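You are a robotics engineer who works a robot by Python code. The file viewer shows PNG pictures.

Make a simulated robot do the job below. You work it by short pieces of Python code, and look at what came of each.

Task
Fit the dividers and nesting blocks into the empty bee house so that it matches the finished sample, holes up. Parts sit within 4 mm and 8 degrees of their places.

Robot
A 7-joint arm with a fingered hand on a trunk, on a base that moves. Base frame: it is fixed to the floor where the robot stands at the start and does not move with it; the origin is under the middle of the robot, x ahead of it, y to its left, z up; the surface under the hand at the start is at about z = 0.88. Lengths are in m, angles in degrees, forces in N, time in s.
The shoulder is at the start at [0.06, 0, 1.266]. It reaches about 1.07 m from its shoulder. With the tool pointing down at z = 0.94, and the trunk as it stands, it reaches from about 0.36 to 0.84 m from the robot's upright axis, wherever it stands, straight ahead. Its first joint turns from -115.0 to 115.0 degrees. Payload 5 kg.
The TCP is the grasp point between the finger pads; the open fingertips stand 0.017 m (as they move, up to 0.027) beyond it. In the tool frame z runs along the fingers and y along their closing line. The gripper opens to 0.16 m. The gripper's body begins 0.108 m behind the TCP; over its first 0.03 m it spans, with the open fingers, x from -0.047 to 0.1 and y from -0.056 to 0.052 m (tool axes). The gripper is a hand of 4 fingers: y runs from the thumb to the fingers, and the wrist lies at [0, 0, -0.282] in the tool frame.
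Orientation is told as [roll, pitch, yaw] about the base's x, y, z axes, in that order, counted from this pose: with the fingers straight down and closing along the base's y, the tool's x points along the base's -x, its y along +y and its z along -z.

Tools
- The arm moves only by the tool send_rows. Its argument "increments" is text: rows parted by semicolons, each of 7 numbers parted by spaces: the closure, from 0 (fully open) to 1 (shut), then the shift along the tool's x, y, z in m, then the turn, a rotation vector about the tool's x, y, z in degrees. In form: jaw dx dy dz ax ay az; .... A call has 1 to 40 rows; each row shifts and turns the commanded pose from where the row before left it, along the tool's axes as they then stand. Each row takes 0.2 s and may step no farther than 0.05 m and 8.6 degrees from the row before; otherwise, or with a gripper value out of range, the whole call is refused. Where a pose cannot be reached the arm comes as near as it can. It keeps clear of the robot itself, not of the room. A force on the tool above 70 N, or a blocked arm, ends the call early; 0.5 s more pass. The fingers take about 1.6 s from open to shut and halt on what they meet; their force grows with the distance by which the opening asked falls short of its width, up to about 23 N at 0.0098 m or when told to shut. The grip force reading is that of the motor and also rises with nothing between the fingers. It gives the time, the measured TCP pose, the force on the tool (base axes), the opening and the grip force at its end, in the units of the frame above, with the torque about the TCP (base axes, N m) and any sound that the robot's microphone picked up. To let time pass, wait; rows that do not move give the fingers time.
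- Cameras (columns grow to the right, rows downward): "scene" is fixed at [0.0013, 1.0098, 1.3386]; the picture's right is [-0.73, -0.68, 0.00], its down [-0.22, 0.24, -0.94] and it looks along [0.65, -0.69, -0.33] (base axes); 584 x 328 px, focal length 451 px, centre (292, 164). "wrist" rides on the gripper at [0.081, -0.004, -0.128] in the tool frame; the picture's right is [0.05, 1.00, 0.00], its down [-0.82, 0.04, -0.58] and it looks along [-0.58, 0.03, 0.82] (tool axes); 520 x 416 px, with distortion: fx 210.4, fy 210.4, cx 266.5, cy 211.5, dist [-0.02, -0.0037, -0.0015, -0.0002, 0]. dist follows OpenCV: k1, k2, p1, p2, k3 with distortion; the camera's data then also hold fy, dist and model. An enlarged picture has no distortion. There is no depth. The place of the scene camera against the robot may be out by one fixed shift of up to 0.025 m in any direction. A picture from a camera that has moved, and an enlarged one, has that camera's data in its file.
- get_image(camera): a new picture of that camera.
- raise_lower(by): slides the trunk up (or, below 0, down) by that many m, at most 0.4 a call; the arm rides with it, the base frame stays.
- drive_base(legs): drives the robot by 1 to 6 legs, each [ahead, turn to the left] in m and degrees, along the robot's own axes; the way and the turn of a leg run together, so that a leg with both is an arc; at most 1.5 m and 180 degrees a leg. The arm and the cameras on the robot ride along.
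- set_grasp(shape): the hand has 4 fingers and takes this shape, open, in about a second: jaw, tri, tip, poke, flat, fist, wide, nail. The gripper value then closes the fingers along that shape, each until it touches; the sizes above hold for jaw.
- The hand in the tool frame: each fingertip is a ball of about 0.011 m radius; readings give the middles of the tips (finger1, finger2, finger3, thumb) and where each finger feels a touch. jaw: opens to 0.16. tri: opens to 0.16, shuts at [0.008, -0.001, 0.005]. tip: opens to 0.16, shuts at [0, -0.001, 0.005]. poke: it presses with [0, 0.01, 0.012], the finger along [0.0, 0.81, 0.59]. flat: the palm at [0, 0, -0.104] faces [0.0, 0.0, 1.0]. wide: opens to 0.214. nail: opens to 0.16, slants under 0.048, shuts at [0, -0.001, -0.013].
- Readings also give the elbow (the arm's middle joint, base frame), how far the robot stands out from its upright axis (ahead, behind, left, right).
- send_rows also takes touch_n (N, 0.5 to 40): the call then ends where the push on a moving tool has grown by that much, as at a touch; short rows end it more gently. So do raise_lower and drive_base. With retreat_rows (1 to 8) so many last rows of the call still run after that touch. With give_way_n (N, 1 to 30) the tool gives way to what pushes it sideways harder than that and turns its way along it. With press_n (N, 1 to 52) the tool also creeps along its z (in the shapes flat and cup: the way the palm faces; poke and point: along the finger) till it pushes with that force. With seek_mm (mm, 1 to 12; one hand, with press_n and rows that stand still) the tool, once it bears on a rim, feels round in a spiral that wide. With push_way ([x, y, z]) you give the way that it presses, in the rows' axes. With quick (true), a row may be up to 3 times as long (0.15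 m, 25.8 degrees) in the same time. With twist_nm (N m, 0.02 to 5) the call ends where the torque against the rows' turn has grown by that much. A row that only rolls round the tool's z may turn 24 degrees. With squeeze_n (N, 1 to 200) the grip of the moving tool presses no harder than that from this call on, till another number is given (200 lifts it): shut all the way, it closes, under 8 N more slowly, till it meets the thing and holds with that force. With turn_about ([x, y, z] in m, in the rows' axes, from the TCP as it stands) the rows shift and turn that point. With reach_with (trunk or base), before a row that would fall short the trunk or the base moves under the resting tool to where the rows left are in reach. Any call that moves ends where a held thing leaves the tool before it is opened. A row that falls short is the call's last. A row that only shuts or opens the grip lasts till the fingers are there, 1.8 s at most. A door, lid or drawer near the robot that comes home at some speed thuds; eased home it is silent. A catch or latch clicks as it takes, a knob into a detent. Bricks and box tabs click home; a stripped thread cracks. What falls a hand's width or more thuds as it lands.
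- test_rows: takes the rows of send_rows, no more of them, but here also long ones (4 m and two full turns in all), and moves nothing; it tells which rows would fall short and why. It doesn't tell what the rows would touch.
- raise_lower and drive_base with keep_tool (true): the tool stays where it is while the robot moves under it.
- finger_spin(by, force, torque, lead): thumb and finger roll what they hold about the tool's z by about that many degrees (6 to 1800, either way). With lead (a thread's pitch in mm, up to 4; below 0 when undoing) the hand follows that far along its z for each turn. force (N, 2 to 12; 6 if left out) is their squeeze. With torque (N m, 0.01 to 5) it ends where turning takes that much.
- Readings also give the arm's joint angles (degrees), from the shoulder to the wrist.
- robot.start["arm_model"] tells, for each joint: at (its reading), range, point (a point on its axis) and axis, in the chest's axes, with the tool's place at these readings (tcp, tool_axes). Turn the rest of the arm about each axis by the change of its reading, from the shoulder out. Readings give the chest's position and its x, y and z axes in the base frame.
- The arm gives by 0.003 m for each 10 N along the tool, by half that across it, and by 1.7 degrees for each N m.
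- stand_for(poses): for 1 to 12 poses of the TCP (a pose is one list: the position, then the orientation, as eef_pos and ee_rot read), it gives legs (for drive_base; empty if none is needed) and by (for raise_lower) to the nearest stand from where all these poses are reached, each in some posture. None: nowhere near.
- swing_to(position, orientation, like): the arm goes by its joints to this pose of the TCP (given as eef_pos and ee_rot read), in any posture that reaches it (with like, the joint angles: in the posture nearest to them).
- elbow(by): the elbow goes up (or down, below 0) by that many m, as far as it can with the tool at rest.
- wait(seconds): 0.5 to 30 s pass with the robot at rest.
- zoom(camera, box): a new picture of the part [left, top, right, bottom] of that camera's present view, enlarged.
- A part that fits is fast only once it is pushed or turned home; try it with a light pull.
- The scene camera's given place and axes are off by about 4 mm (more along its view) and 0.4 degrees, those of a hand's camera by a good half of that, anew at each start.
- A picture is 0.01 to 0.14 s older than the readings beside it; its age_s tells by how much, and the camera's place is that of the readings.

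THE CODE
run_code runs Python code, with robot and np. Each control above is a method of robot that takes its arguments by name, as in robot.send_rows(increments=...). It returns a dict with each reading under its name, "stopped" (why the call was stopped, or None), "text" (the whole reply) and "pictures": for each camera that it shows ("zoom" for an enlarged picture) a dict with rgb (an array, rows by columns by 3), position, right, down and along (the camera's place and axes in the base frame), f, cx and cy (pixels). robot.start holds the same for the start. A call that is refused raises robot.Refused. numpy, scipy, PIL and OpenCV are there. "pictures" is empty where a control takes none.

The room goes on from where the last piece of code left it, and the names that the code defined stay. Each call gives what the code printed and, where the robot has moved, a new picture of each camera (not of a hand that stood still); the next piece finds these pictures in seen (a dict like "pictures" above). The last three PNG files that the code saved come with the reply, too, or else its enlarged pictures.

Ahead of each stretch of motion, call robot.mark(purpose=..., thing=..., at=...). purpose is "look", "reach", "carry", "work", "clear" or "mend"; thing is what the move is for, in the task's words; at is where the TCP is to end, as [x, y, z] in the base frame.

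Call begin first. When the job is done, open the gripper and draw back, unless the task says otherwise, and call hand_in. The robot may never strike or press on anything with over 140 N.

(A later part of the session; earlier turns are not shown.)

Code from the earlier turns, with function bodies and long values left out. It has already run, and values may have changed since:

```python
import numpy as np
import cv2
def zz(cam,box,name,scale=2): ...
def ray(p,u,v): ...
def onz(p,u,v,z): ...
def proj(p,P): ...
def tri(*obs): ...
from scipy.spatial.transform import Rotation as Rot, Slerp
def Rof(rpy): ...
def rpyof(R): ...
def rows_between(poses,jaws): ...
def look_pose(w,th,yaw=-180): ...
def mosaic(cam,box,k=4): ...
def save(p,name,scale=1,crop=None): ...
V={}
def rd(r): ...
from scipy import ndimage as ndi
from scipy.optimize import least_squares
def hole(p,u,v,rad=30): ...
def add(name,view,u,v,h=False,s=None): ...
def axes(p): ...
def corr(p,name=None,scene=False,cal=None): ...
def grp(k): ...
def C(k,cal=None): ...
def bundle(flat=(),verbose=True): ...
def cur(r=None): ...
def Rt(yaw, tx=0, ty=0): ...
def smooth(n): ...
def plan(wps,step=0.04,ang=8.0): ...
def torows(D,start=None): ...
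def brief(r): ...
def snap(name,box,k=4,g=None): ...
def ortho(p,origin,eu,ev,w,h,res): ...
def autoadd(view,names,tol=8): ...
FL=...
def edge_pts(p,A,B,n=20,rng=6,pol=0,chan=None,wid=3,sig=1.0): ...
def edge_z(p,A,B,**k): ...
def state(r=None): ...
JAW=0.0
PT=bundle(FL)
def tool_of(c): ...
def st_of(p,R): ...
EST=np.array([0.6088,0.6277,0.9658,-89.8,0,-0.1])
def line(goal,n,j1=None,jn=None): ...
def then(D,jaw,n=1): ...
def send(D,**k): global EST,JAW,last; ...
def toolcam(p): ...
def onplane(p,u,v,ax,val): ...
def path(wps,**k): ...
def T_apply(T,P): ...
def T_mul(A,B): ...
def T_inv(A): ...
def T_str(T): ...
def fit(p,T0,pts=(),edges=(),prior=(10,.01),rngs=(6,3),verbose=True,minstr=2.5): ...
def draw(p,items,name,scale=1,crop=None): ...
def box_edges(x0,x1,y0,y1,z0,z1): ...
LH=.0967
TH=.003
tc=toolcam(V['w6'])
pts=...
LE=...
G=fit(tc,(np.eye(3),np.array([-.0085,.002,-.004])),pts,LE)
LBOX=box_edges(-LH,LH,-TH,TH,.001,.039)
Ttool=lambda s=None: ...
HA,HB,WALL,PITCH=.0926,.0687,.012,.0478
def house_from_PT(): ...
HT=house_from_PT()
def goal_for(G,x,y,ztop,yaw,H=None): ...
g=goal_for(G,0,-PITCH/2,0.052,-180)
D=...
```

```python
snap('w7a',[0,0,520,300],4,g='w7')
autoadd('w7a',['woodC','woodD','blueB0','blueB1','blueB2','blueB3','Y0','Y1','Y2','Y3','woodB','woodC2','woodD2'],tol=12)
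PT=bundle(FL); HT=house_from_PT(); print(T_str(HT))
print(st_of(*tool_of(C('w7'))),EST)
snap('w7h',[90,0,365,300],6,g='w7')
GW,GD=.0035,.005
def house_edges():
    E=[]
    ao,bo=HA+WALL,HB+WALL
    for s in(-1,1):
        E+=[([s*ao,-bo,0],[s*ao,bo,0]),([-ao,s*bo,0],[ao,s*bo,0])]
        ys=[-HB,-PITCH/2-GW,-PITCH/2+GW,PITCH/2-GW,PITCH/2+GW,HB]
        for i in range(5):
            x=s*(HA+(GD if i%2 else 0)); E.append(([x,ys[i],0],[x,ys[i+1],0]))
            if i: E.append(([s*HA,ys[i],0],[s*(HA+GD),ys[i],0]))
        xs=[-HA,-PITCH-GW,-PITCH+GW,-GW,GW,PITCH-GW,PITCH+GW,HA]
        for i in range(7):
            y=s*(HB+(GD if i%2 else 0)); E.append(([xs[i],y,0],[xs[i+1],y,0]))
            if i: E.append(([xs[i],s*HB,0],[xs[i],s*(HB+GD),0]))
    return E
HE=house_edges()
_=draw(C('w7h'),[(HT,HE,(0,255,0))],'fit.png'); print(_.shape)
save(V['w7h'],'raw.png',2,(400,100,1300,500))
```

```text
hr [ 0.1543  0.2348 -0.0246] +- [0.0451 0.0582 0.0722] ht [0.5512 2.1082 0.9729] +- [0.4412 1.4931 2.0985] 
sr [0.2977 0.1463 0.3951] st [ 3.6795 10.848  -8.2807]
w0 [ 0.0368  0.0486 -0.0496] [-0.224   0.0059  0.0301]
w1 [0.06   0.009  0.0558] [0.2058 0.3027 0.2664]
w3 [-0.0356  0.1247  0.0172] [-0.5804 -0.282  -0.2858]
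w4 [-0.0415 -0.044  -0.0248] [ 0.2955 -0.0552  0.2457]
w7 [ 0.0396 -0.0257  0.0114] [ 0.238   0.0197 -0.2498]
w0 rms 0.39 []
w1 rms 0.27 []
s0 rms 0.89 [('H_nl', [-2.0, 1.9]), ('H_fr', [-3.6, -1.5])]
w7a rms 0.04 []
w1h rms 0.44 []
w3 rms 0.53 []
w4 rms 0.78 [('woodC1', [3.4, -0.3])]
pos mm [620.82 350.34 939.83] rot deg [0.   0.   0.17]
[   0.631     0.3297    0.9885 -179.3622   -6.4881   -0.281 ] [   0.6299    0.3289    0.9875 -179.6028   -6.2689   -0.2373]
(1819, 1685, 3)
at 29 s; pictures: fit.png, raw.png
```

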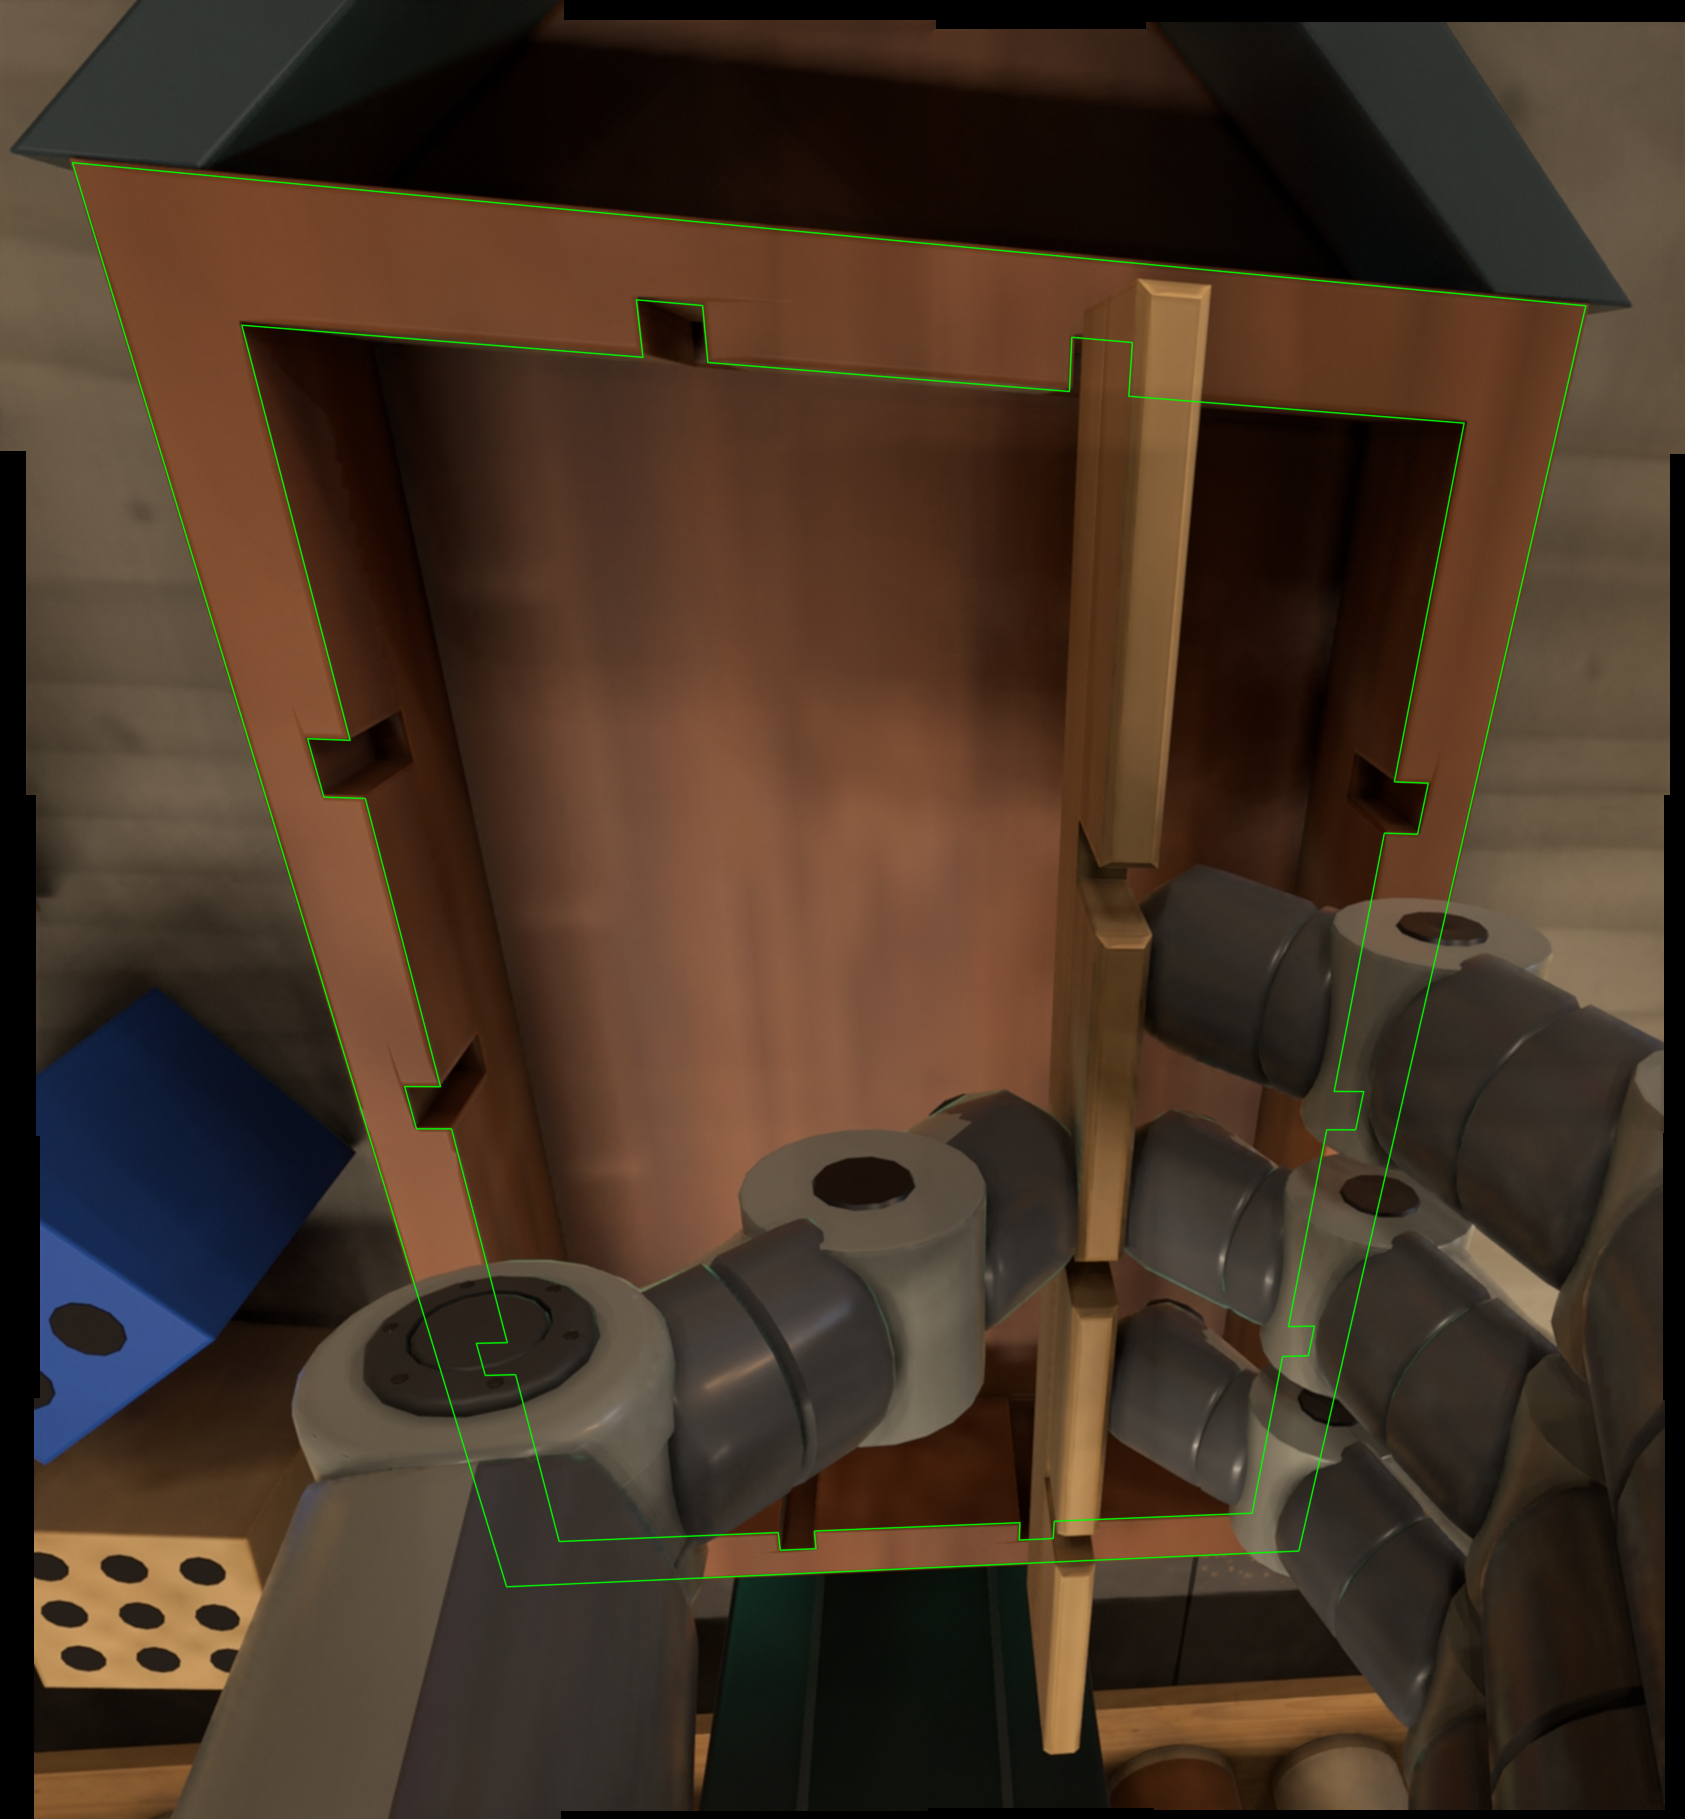

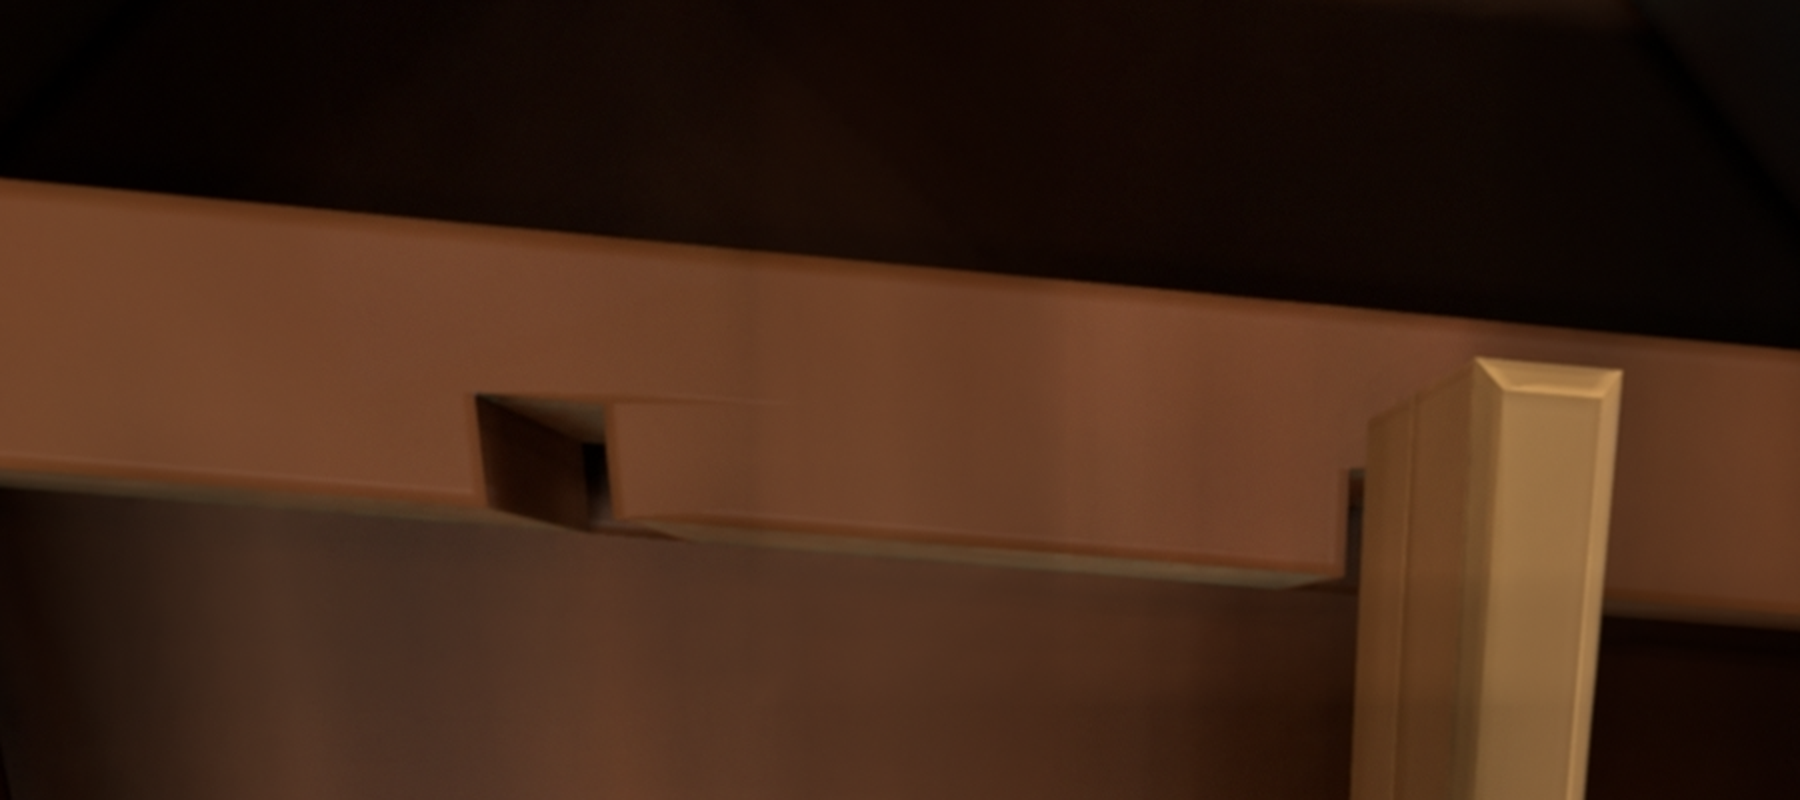

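```python
def shrink(E,m=.0008,dens=.004):
    out=[]
    for e in E:
        A,B=np.array(e[0],float),np.array(e[1],float); L=np.linalg.norm(B-A); t=(B-A)/L
        out.append((A+t*m*(1+L/.03),B-t*m*(1+L/.03),dict(n=int(min(24,max(3,L/dens))))))
    return out
def house_mask(p):
    im=cv2.GaussianBlur(p['rgb'].astype(np.float32),(0,0),1.5); R_,G_,B_=im[...,0],im[...,1],im[...,2]
    return (R_>1.42*G_)&(R_<2.6*G_)&(R_>35)
def vis_edges(p,T,E,mask,d=7):
    md=ndi.maximum_filter(mask.astype(np.uint8),size=2*d+1); out=[]
    for A,B,k in shrink(E):
        n=k['n']; P=A+np.linspace(0,1,n+1)[:,None]*(B-A); q=np.round(proj(p,T_apply(T,P))).astype(int)
        ok=(q[:,0]>8)&(q[:,1]>8)&(q[:,0]<md.shape[1]-8)&(q[:,1]<md.shape[0]-8); ok[ok]=md[q[ok,1],q[ok,0]]>0
        i=0
        while i<n:
            if ok[i] and ok[i+1]:
                j=i+1
                while j<n and ok[j+1]: j+=1
                out.append((P[i],P[j],dict(n=j-i+1))); i=j
            else: i+=1
    return out
def house_in_tool(name,H0=None,E=None,verbose=True,rngs=(8,4,3),prior=((.15,.15,.4),.002)):
    tc=toolcam(V[name])
    if H0 is None:
        p,R=tool_of(C(name)); H0=T_mul(T_inv((R,p)),HT)
    ve=vis_edges(tc,H0,E or HE,house_mask(tc))
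    return fit(tc,H0,(),ve,prior=(np.array(prior[0]),prior[1]),rngs=rngs,verbose=verbose,minstr=1.5)
Ht=house_in_tool('w7h')
tc=toolcam(V['w7h'])
G=fit(tc,G,(),LE,prior=(.5,.0005)); print(T_str(G))
rel=T_mul(T_inv(Ht),G)
def report(rel,L=LH):
    print(' top centre',(rel[1]*1e3).round(2),'ypr',st_of(rel[1],rel[0])[3:].round(2),'\n bottom ends',(T_apply(rel,[[L,0,.04],[-L,0,.04]])*1e3).round(2).tolist())
report(rel)
print(st_of(*T_mul(HT,T_inv(Ht))[::-1]))
_=draw(tc,[(Ht,HE,(0,255,0)),(G,LBOX,(0,200,255))],'fit.png',2,(600,230,1300,480))
_=draw(tc,[(Ht,HE,(0,255,0)),(G,LBOX,(0,200,255))],'fit2.png',2,(680,1400,1280,1800))
_=draw(C('s7'),[(HT,HE,(0,255,0)),(T_mul(HT,rel),LBOX,(0,200,255))],'fit3.png',2,(130,100,780,520))
```

```text
edge res [(0, 16, -0.3), (1, 7, -0.1), (2, 8, 0.3), (3, 1, -0.2), (4, 3, 2.3), (5, 11, 0.1), (6, 4, 0.2), (7, 4, -0.4), (8, 4, -0.8), (9, 3, 0.4), (10, 4, 0.9), (12, 3, 0.0), (13, 4, 0.1), (14, 4, 1.0), (15, 11, 0.3), (16, 4, -1.4), (17, 25, 0.1), (18, 13, 0.1), (19, 7, -0.1), (20, 1, -1.0), (21, 4, -0.6), (22, 9, -0.3), (23, 4, -0.7), (24, 3, -0.7), (25, 4, 2.1), (26, 5, 0.2), (27, 4, -0.6), (28, 2, 0.7), (29, 4, 0.8), (30, 4, -1.4), (31, 8, 0.3), (32, 4, 0.5), (33, 4, 0.0), (34, 4, -1.2), (35, 11, -0.3), (36, 4, 1.1)]
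 sd [0.06 0.02 0.02] [0.02 0.04 0.03]
 edge res [(0, 10, 0.0), (1, 10, 0.1), (2, 10, -0.0), (3, 9, 0.0), (4, 10, -0.1), (5, 3, -0.0), (6, 4, -0.0)]
 sd [0.1  0.29 0.05] [0.08 0.1  0.45]
pos mm [-8.84  3.03 -3.82] rot deg [ 6.31 -0.02  0.21]
 top centre [  1.   -23.14  52.24] ypr [-179.69   -0.28   -0.22] 
 bottom ends [[97.84, -22.83, 12.6], [-95.55, -23.86, 11.87]]
[   0.6307    0.3299    0.988  -179.3097   -6.5915   -0.3009]
at 29 s; pictures: fit.png, fit2.png, fit3.png
```

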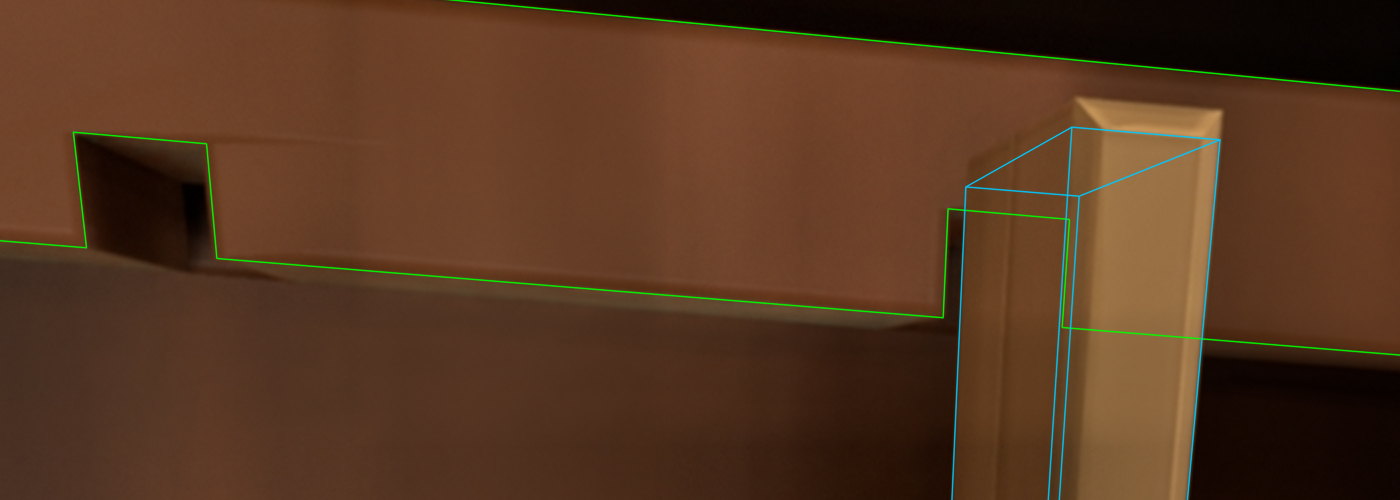

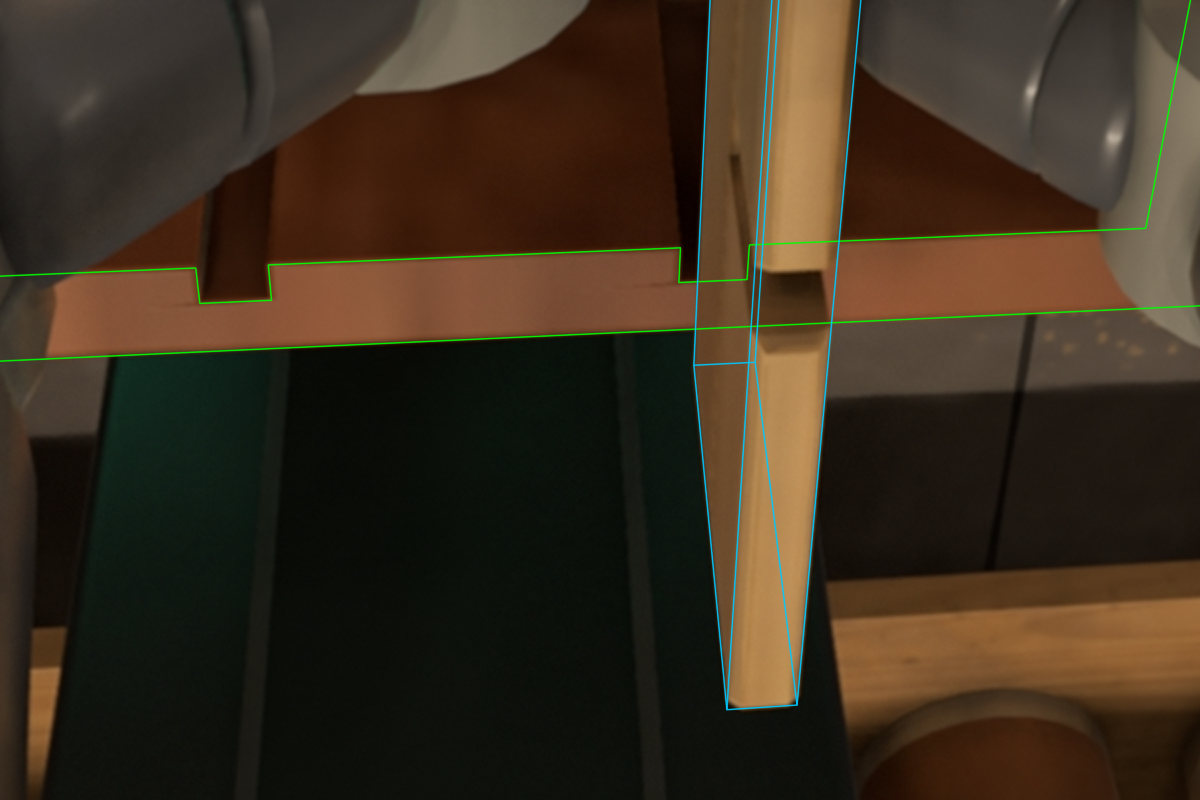

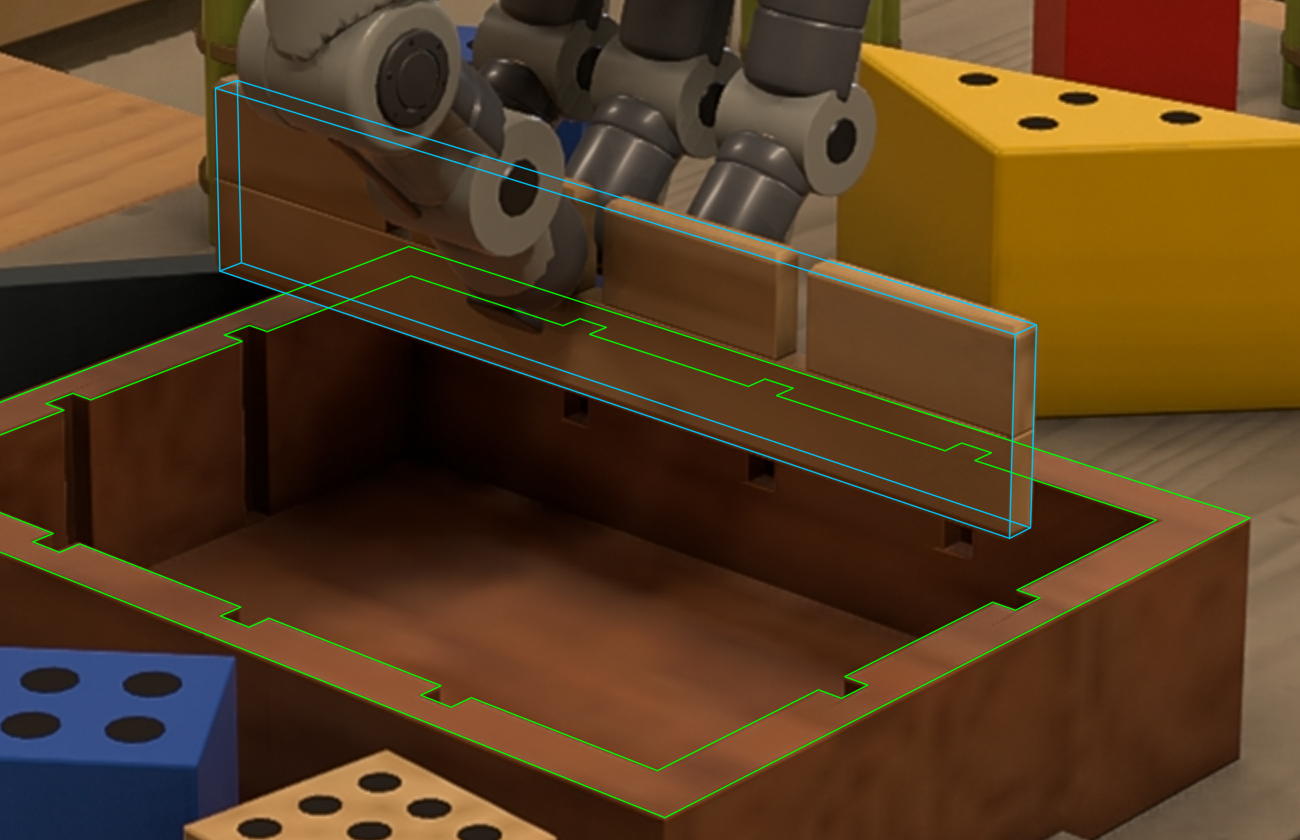

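```python
LE=LE[:5]+[([LH,-.002,.001],[LH,.002,.001],dict(n=4,pol=1)),([-LH+.001,-.0015,0],[-LH+.001,.0015,0],dict(n=4,pol=-1))]
G6=fit(toolcam(V['w6']),G,pts,LE); print(T_str(G6))
G=fit(tc,G6,(),LE,prior=(.3,.0003),rngs=(4,3)); print(T_str(G))
rel=T_mul(T_inv(Ht),G); report(rel)
_=draw(tc,[(Ht,HE,(0,255,0)),(G,LBOX,(0,200,255))],'fit.png',2,(600,230,1300,480))
_=draw(C('s7'),[(HT,HE,(0,255,0)),(T_mul(HT,rel),LBOX,(0,200,255))],'fit3.png',2,(130,100,780,520))
```

```text
pt res [[-3.6, 2.1], [-0.1, 1.6], [-1.9, 4.3], [-1.5, 1.5], [-1.9, 3.4], [0.9, 0.0], [-0.9, -2.9], [-1.3, 0.5], [-0.5, 0.8], [0.5, -0.9]]
 edge res [(0, 10, -0.2), (1, 9, 0.2), (2, 3, -0.1), (3, 10, 0.0), (4, 10, -0.2), (5, 4, -0.5), (6, 4, 0.0)]
 sd [0.08 0.18 0.04] [0.05 0.06 0.27]
pos mm [-8.16  3.02 -3.8 ] rot deg [ 6.34 -0.16  0.21]
 edge res [(0, 10, 0.0), (1, 10, 0.0), (2, 10, -0.0), (3, 9, 0.1), (4, 10, -0.0), (6, 4, -0.0)]
 sd [0.07 0.16 0.03] [0.28 0.06 0.25]
pos mm [-8.15  3.04 -3.79] rot deg [ 6.32 -0.13  0.22]
 top centre [  1.69 -23.15  52.21] ypr [-179.71   -0.28   -0.1 ] 
 bottom ends [[98.46, -22.85, 12.38], [-94.94, -23.82, 12.04]]
at 29 s; pictures: fit.png, fit3.png
```

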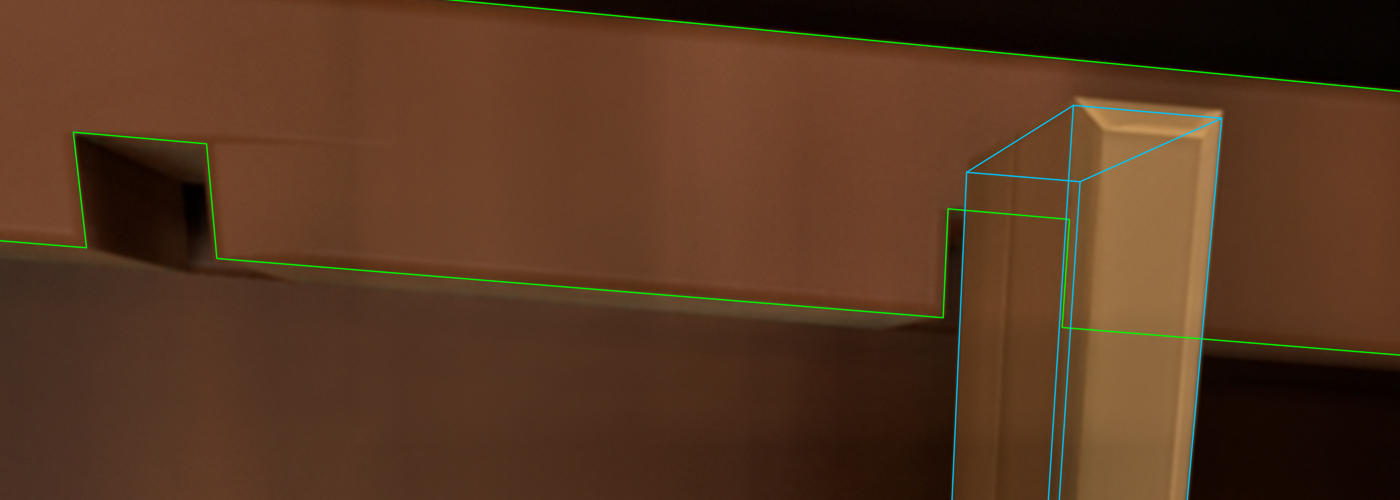

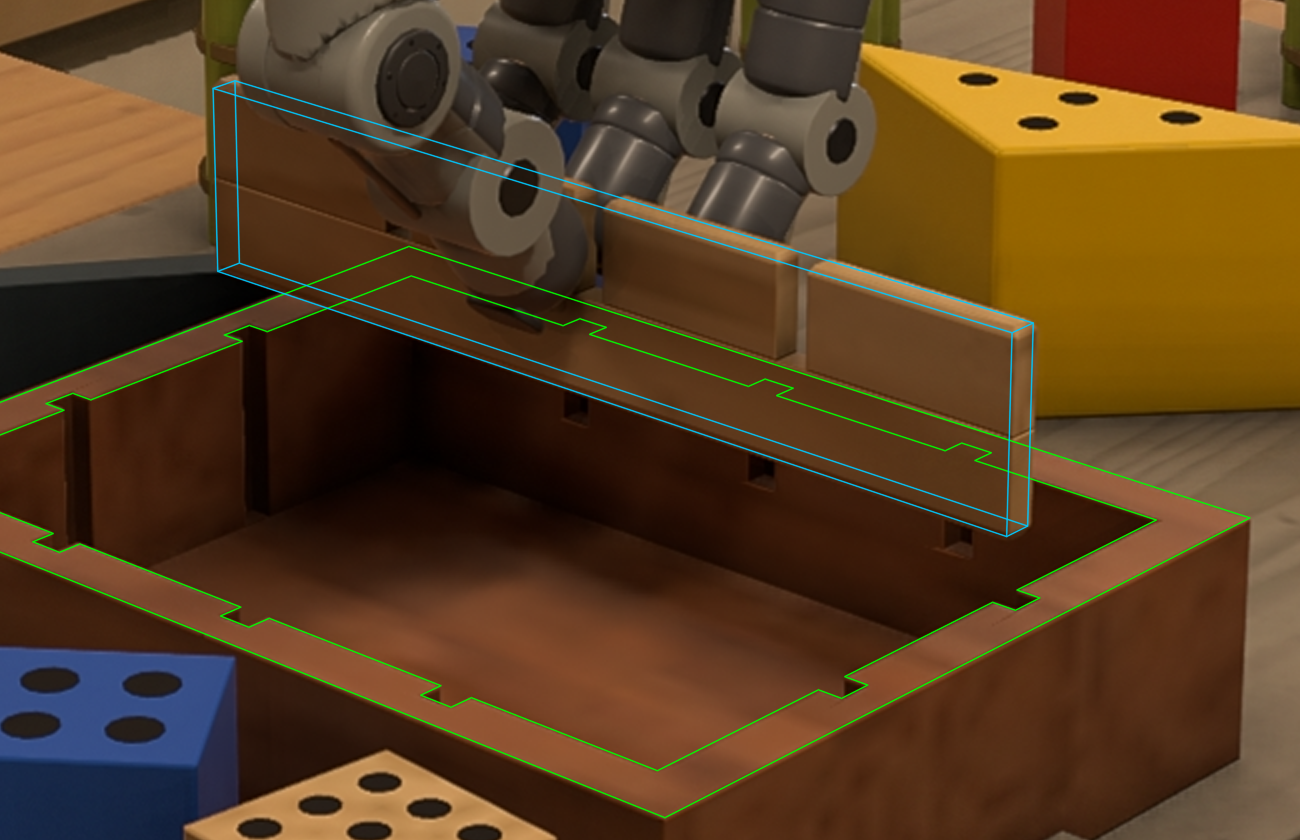

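```python
G=(G[0],G[1]+[.0003,0,0])
EST=st_of(*T_mul(HT,T_inv(Ht))[::-1])
def insert(G,x,y,yaw,z0,z1,zfirst,step=.005):
    g0=goal_for(G,x,y,zfirst,yaw); D=line(g0,2)
    n=int(np.ceil((zfirst-z1)/step))
    return np.vstack([D]+[np.r_[goal_for(G,x,y,z,yaw),JAW] for z in np.linspace(zfirst,z1,n+1)[1:]])
D=insert(G,0,-PITCH/2,-180,.052,-.0012,.046)
print(D[[0,2,-1]])
send(D,touch_n=3)
print('divider top rel rim',(T_mul(T_inv(HT),T_mul(Ttool(),G))[1]*1e3).round(1))
V['s8']=mosaic('scene',[230,150,365,250],6); save(V['s8'],'s8.png',1.6)
```

```text
[[   0.6307    0.3299    0.988  -179.3097   -6.5915   -0.3009    1.    ]
 [   0.6287    0.3291    0.9817 -179.6001   -6.3173   -0.1655    1.    ]
 [   0.6287    0.3291    0.9345 -179.6001   -6.3173   -0.1655    1.    ]]
t 31.7 stop stopped in row 10: the force on the tool changed by as much as was asked; the commanded pose now lies on the row's line, as far along as the tool got pos [0.6299, 0.3298, 0.952] rot [5.8, 0.2, -179.6] F [0.2, -0.1, -0.7] T [0.01, -0.02, 0.01] w 0.0031 gf 15.0 q [-14.9, 33.1, -19.2, 124.0, 3.7, 28.3, 72.5]
   touch [[0.0296, 0.0049, 0.0053], [-0.0004, 0.0042, 0.0047], [-0.0302, 0.0041, 0.0058], [-0.0002, -0.0022, 0.0046]]
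   joints allow a turn about the tool's z of [170.0, -300.0]
   stopped in row 10 the force on the tool changed by as much as was asked; the commanded pose now lies on the row's line, as far along as the tool got
  read-EST (mm,deg) [0. 0. 0. 0. 0. 0.]
divider top rel rim [  1.2 -23.2  16.2]
at 32 s; pictures: scene, wrist, s8.png
```

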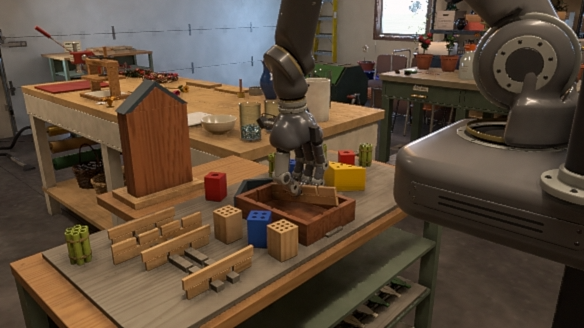

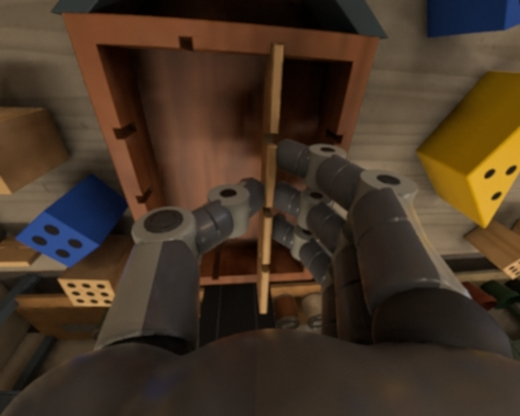

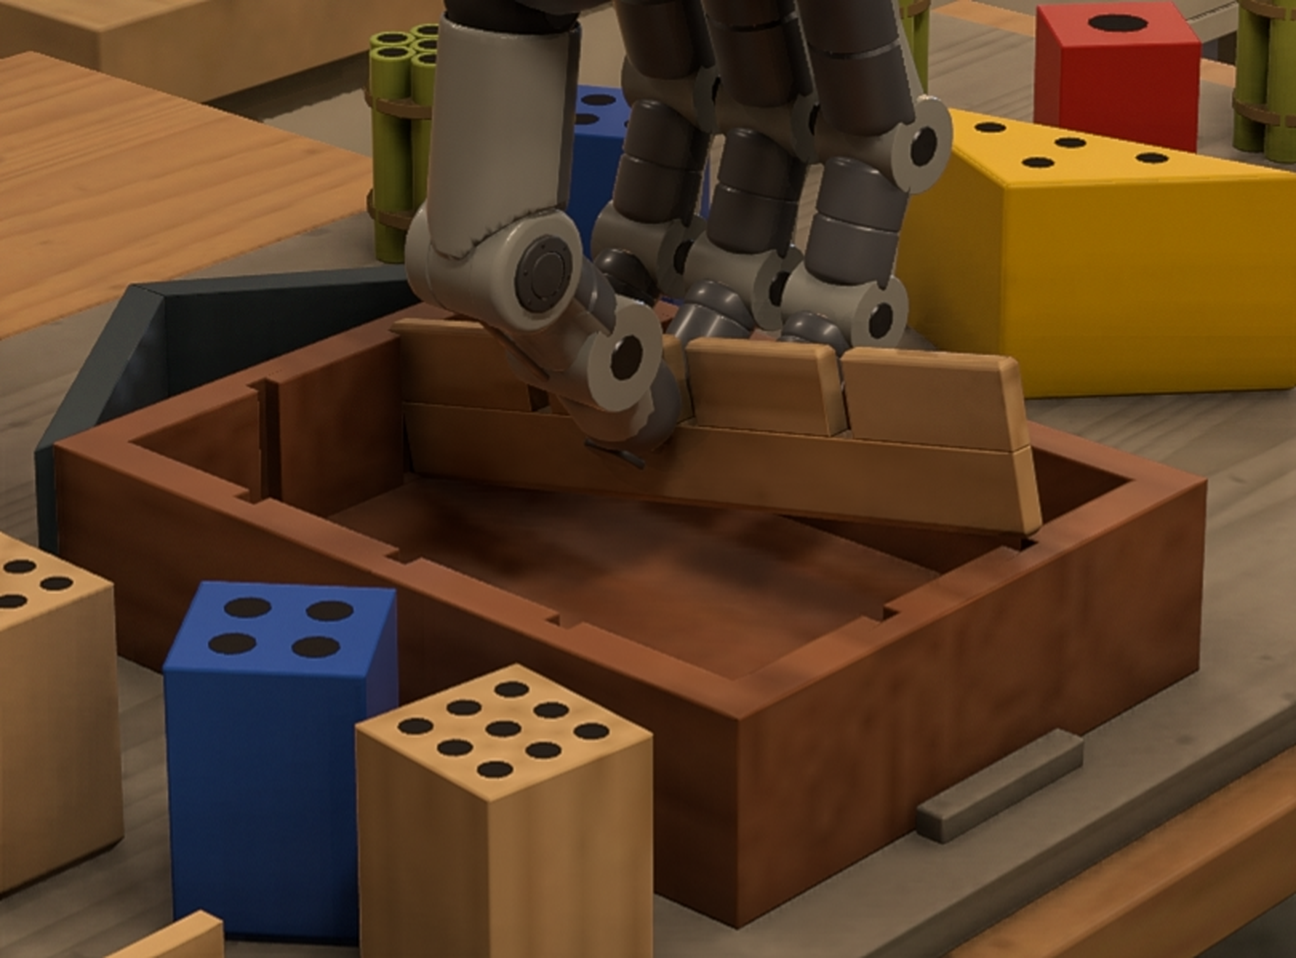

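```python
snap('w8',[50,0,390,335],6); 
Ht=house_in_tool('w8',verbose=False)
tc=toolcam(V['w8'])
print(st_of(*T_mul(HT,T_inv(Ht))[::-1]), st_of(*tool_of(C('w8'))))
_=draw(tc,[(Ht,HE,(0,255,0))],'fit.png',1,(800,100,1700,2000))
V['s8b']=mosaic('scene',[290,175,387,230],6); save(V['s8b'],'s8b.png',2.5)
```

```text
[   0.6295    0.3293    0.9537 -179.5988   -5.9242   -0.3182] [   0.63      0.3285    0.9541 -179.508    -5.8748   -0.2181]
at 32 s; pictures: fit.png, s8b.png
```

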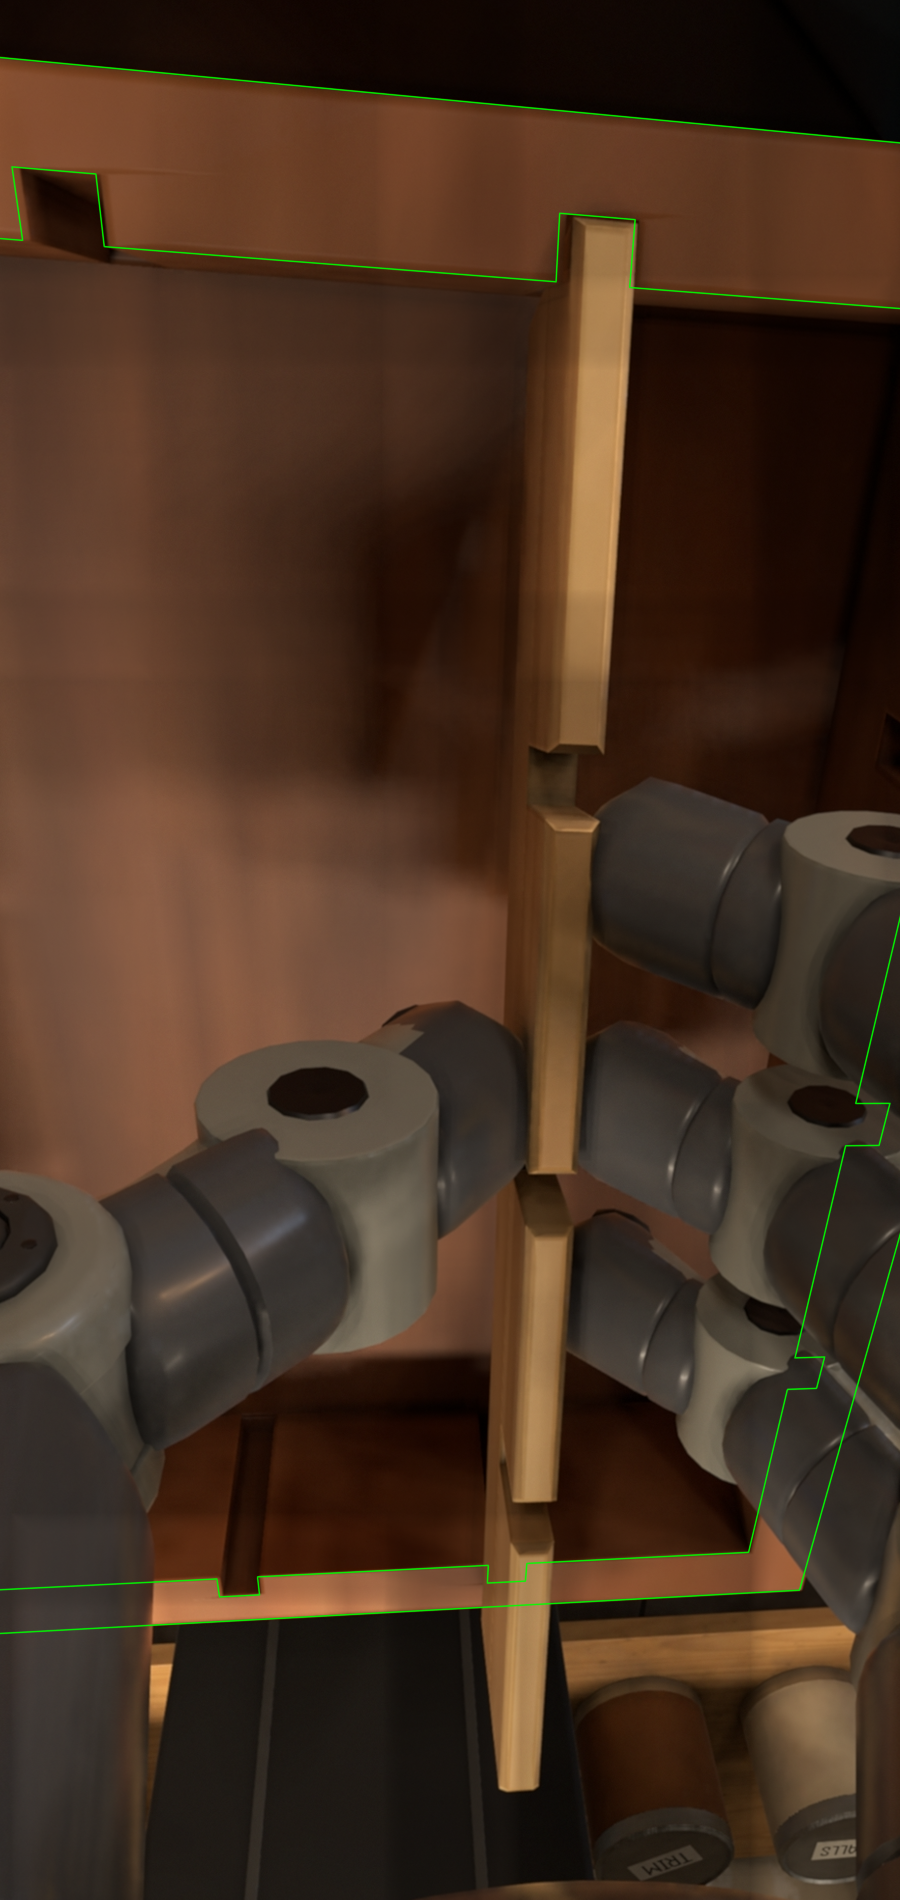

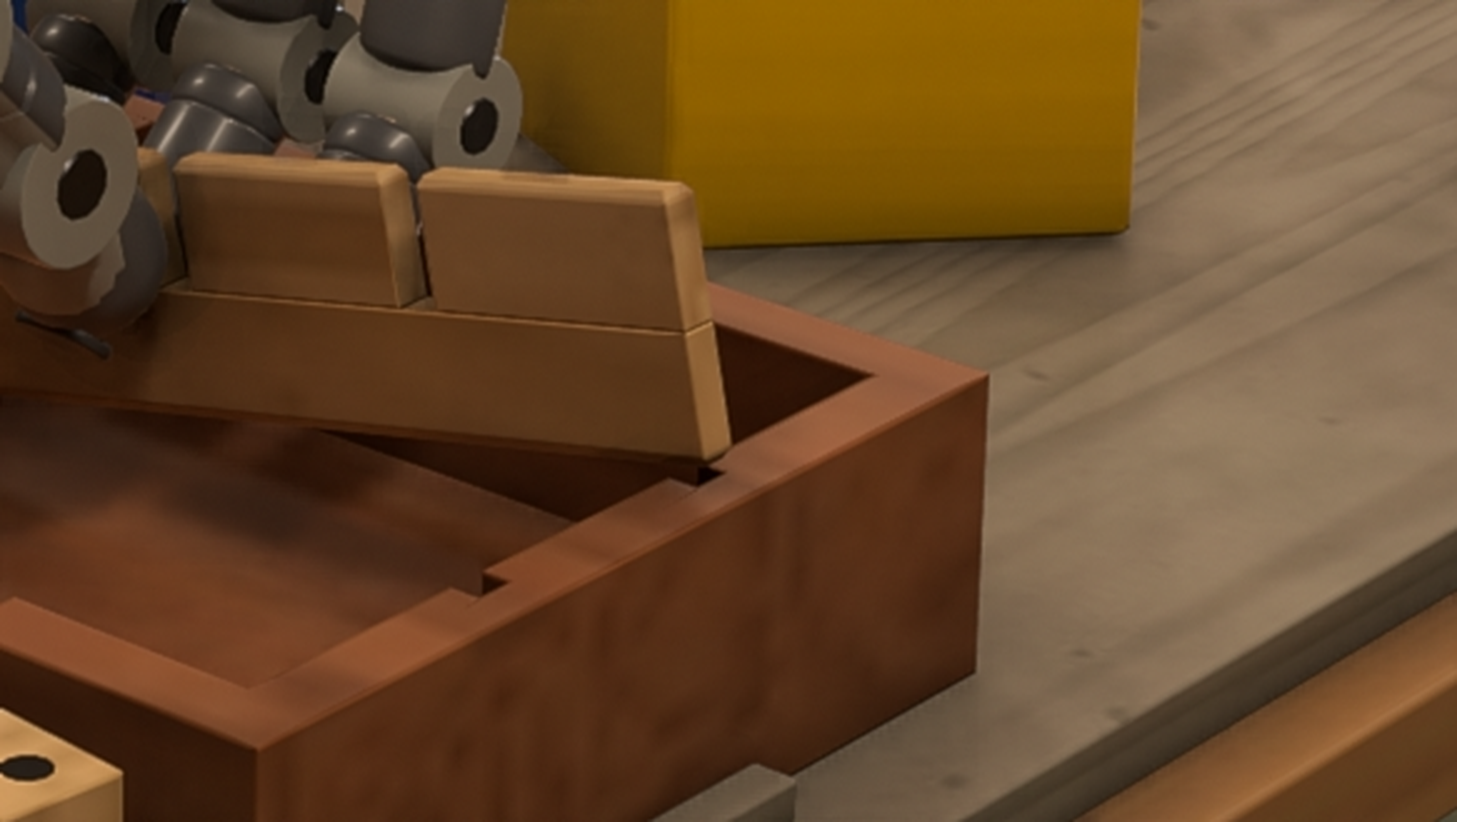

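```python
LH=.097; LBOX=box_edges(-LH,LH,-TH,TH,.001,.039)
o_=np.array([800,100])
pts8=[([LH,-TH,.001],o_+(575,216)),([LH,TH,.001],o_+(636,222)),([-LH+.001,-.002,0],o_+(502,1790)),([-LH+.001,.002,0],o_+(536,1789)),([-LH,-TH,.039],o_+(483,1620),4),
([.0443,TH,.001],o_+(598,823)),([.0513,-TH,.02],o_+(528,746),3),([-.0035,TH,.001],o_+(572,1228)),([-.0513,TH,.001],o_+(553,1545)),([.0513,TH,.001],o_+(604,752))]
LE=LE[:5]+[([LH,-.002,.001],[LH,.002,.001],dict(n=4,pol=1)),([-LH+.001,-.0015,0],[-LH+.001,.0015,0],dict(n=4,pol=-1))]
G0=(Rot.from_euler('y',-12,degrees=True).as_matrix()@G[0],G[1])
G=fit(tc,G0,pts8,LE,rngs=(4,3)); print(T_str(G))
rel=T_mul(T_inv(Ht),G); report(rel,LH)
print('top ends',(T_apply(rel,[[LH,0,.001],[-LH,0,.001]])*1e3).round(1))
_=draw(tc,[(Ht,HE,(0,255,0)),(G,LBOX,(0,200,255))],'fit.png',1,(1100,200,1600,2000))
_=draw(C('s8'),[(HT,HE,(0,255,0)),(T_mul(HT,rel),LBOX,(0,200,255))],'fit3.png',2,(130,100,780,480))
```

```text
pt res [[-2.5, 0.5], [1.4, 0.9], [4.0, 1.1], [-3.7, 0.6], [-1.8, -4.1], [1.2, 0.0], [0.4, -1.9], [1.5, -0.4], [0.4, -0.8], [-0.4, 2.1]]
 edge res [(0, 10, 0.1), (1, 10, 0.1), (2, 4, 0.1), (3, 4, 0.1), (4, 8, -0.1), (5, 4, -0.1), (6, 4, 0.0)]
 sd [0.08 0.12 0.03] [0.09 0.04 0.12]
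pos mm [-5.82  3.08 -8.41] rot deg [  5.64 -12.63   0.31]
 top centre [  2.77 -23.24  22.53] ypr [-180.76   -0.21   12.32] 
 bottom ends [[89.0, -24.67, -37.24], [-100.52, -22.08, 4.13]]
top ends [[ 97.3 -24.5   0.9]
 [-92.2 -21.9  42.2]]
at 32 s; pictures: fit.png, fit3.png
```

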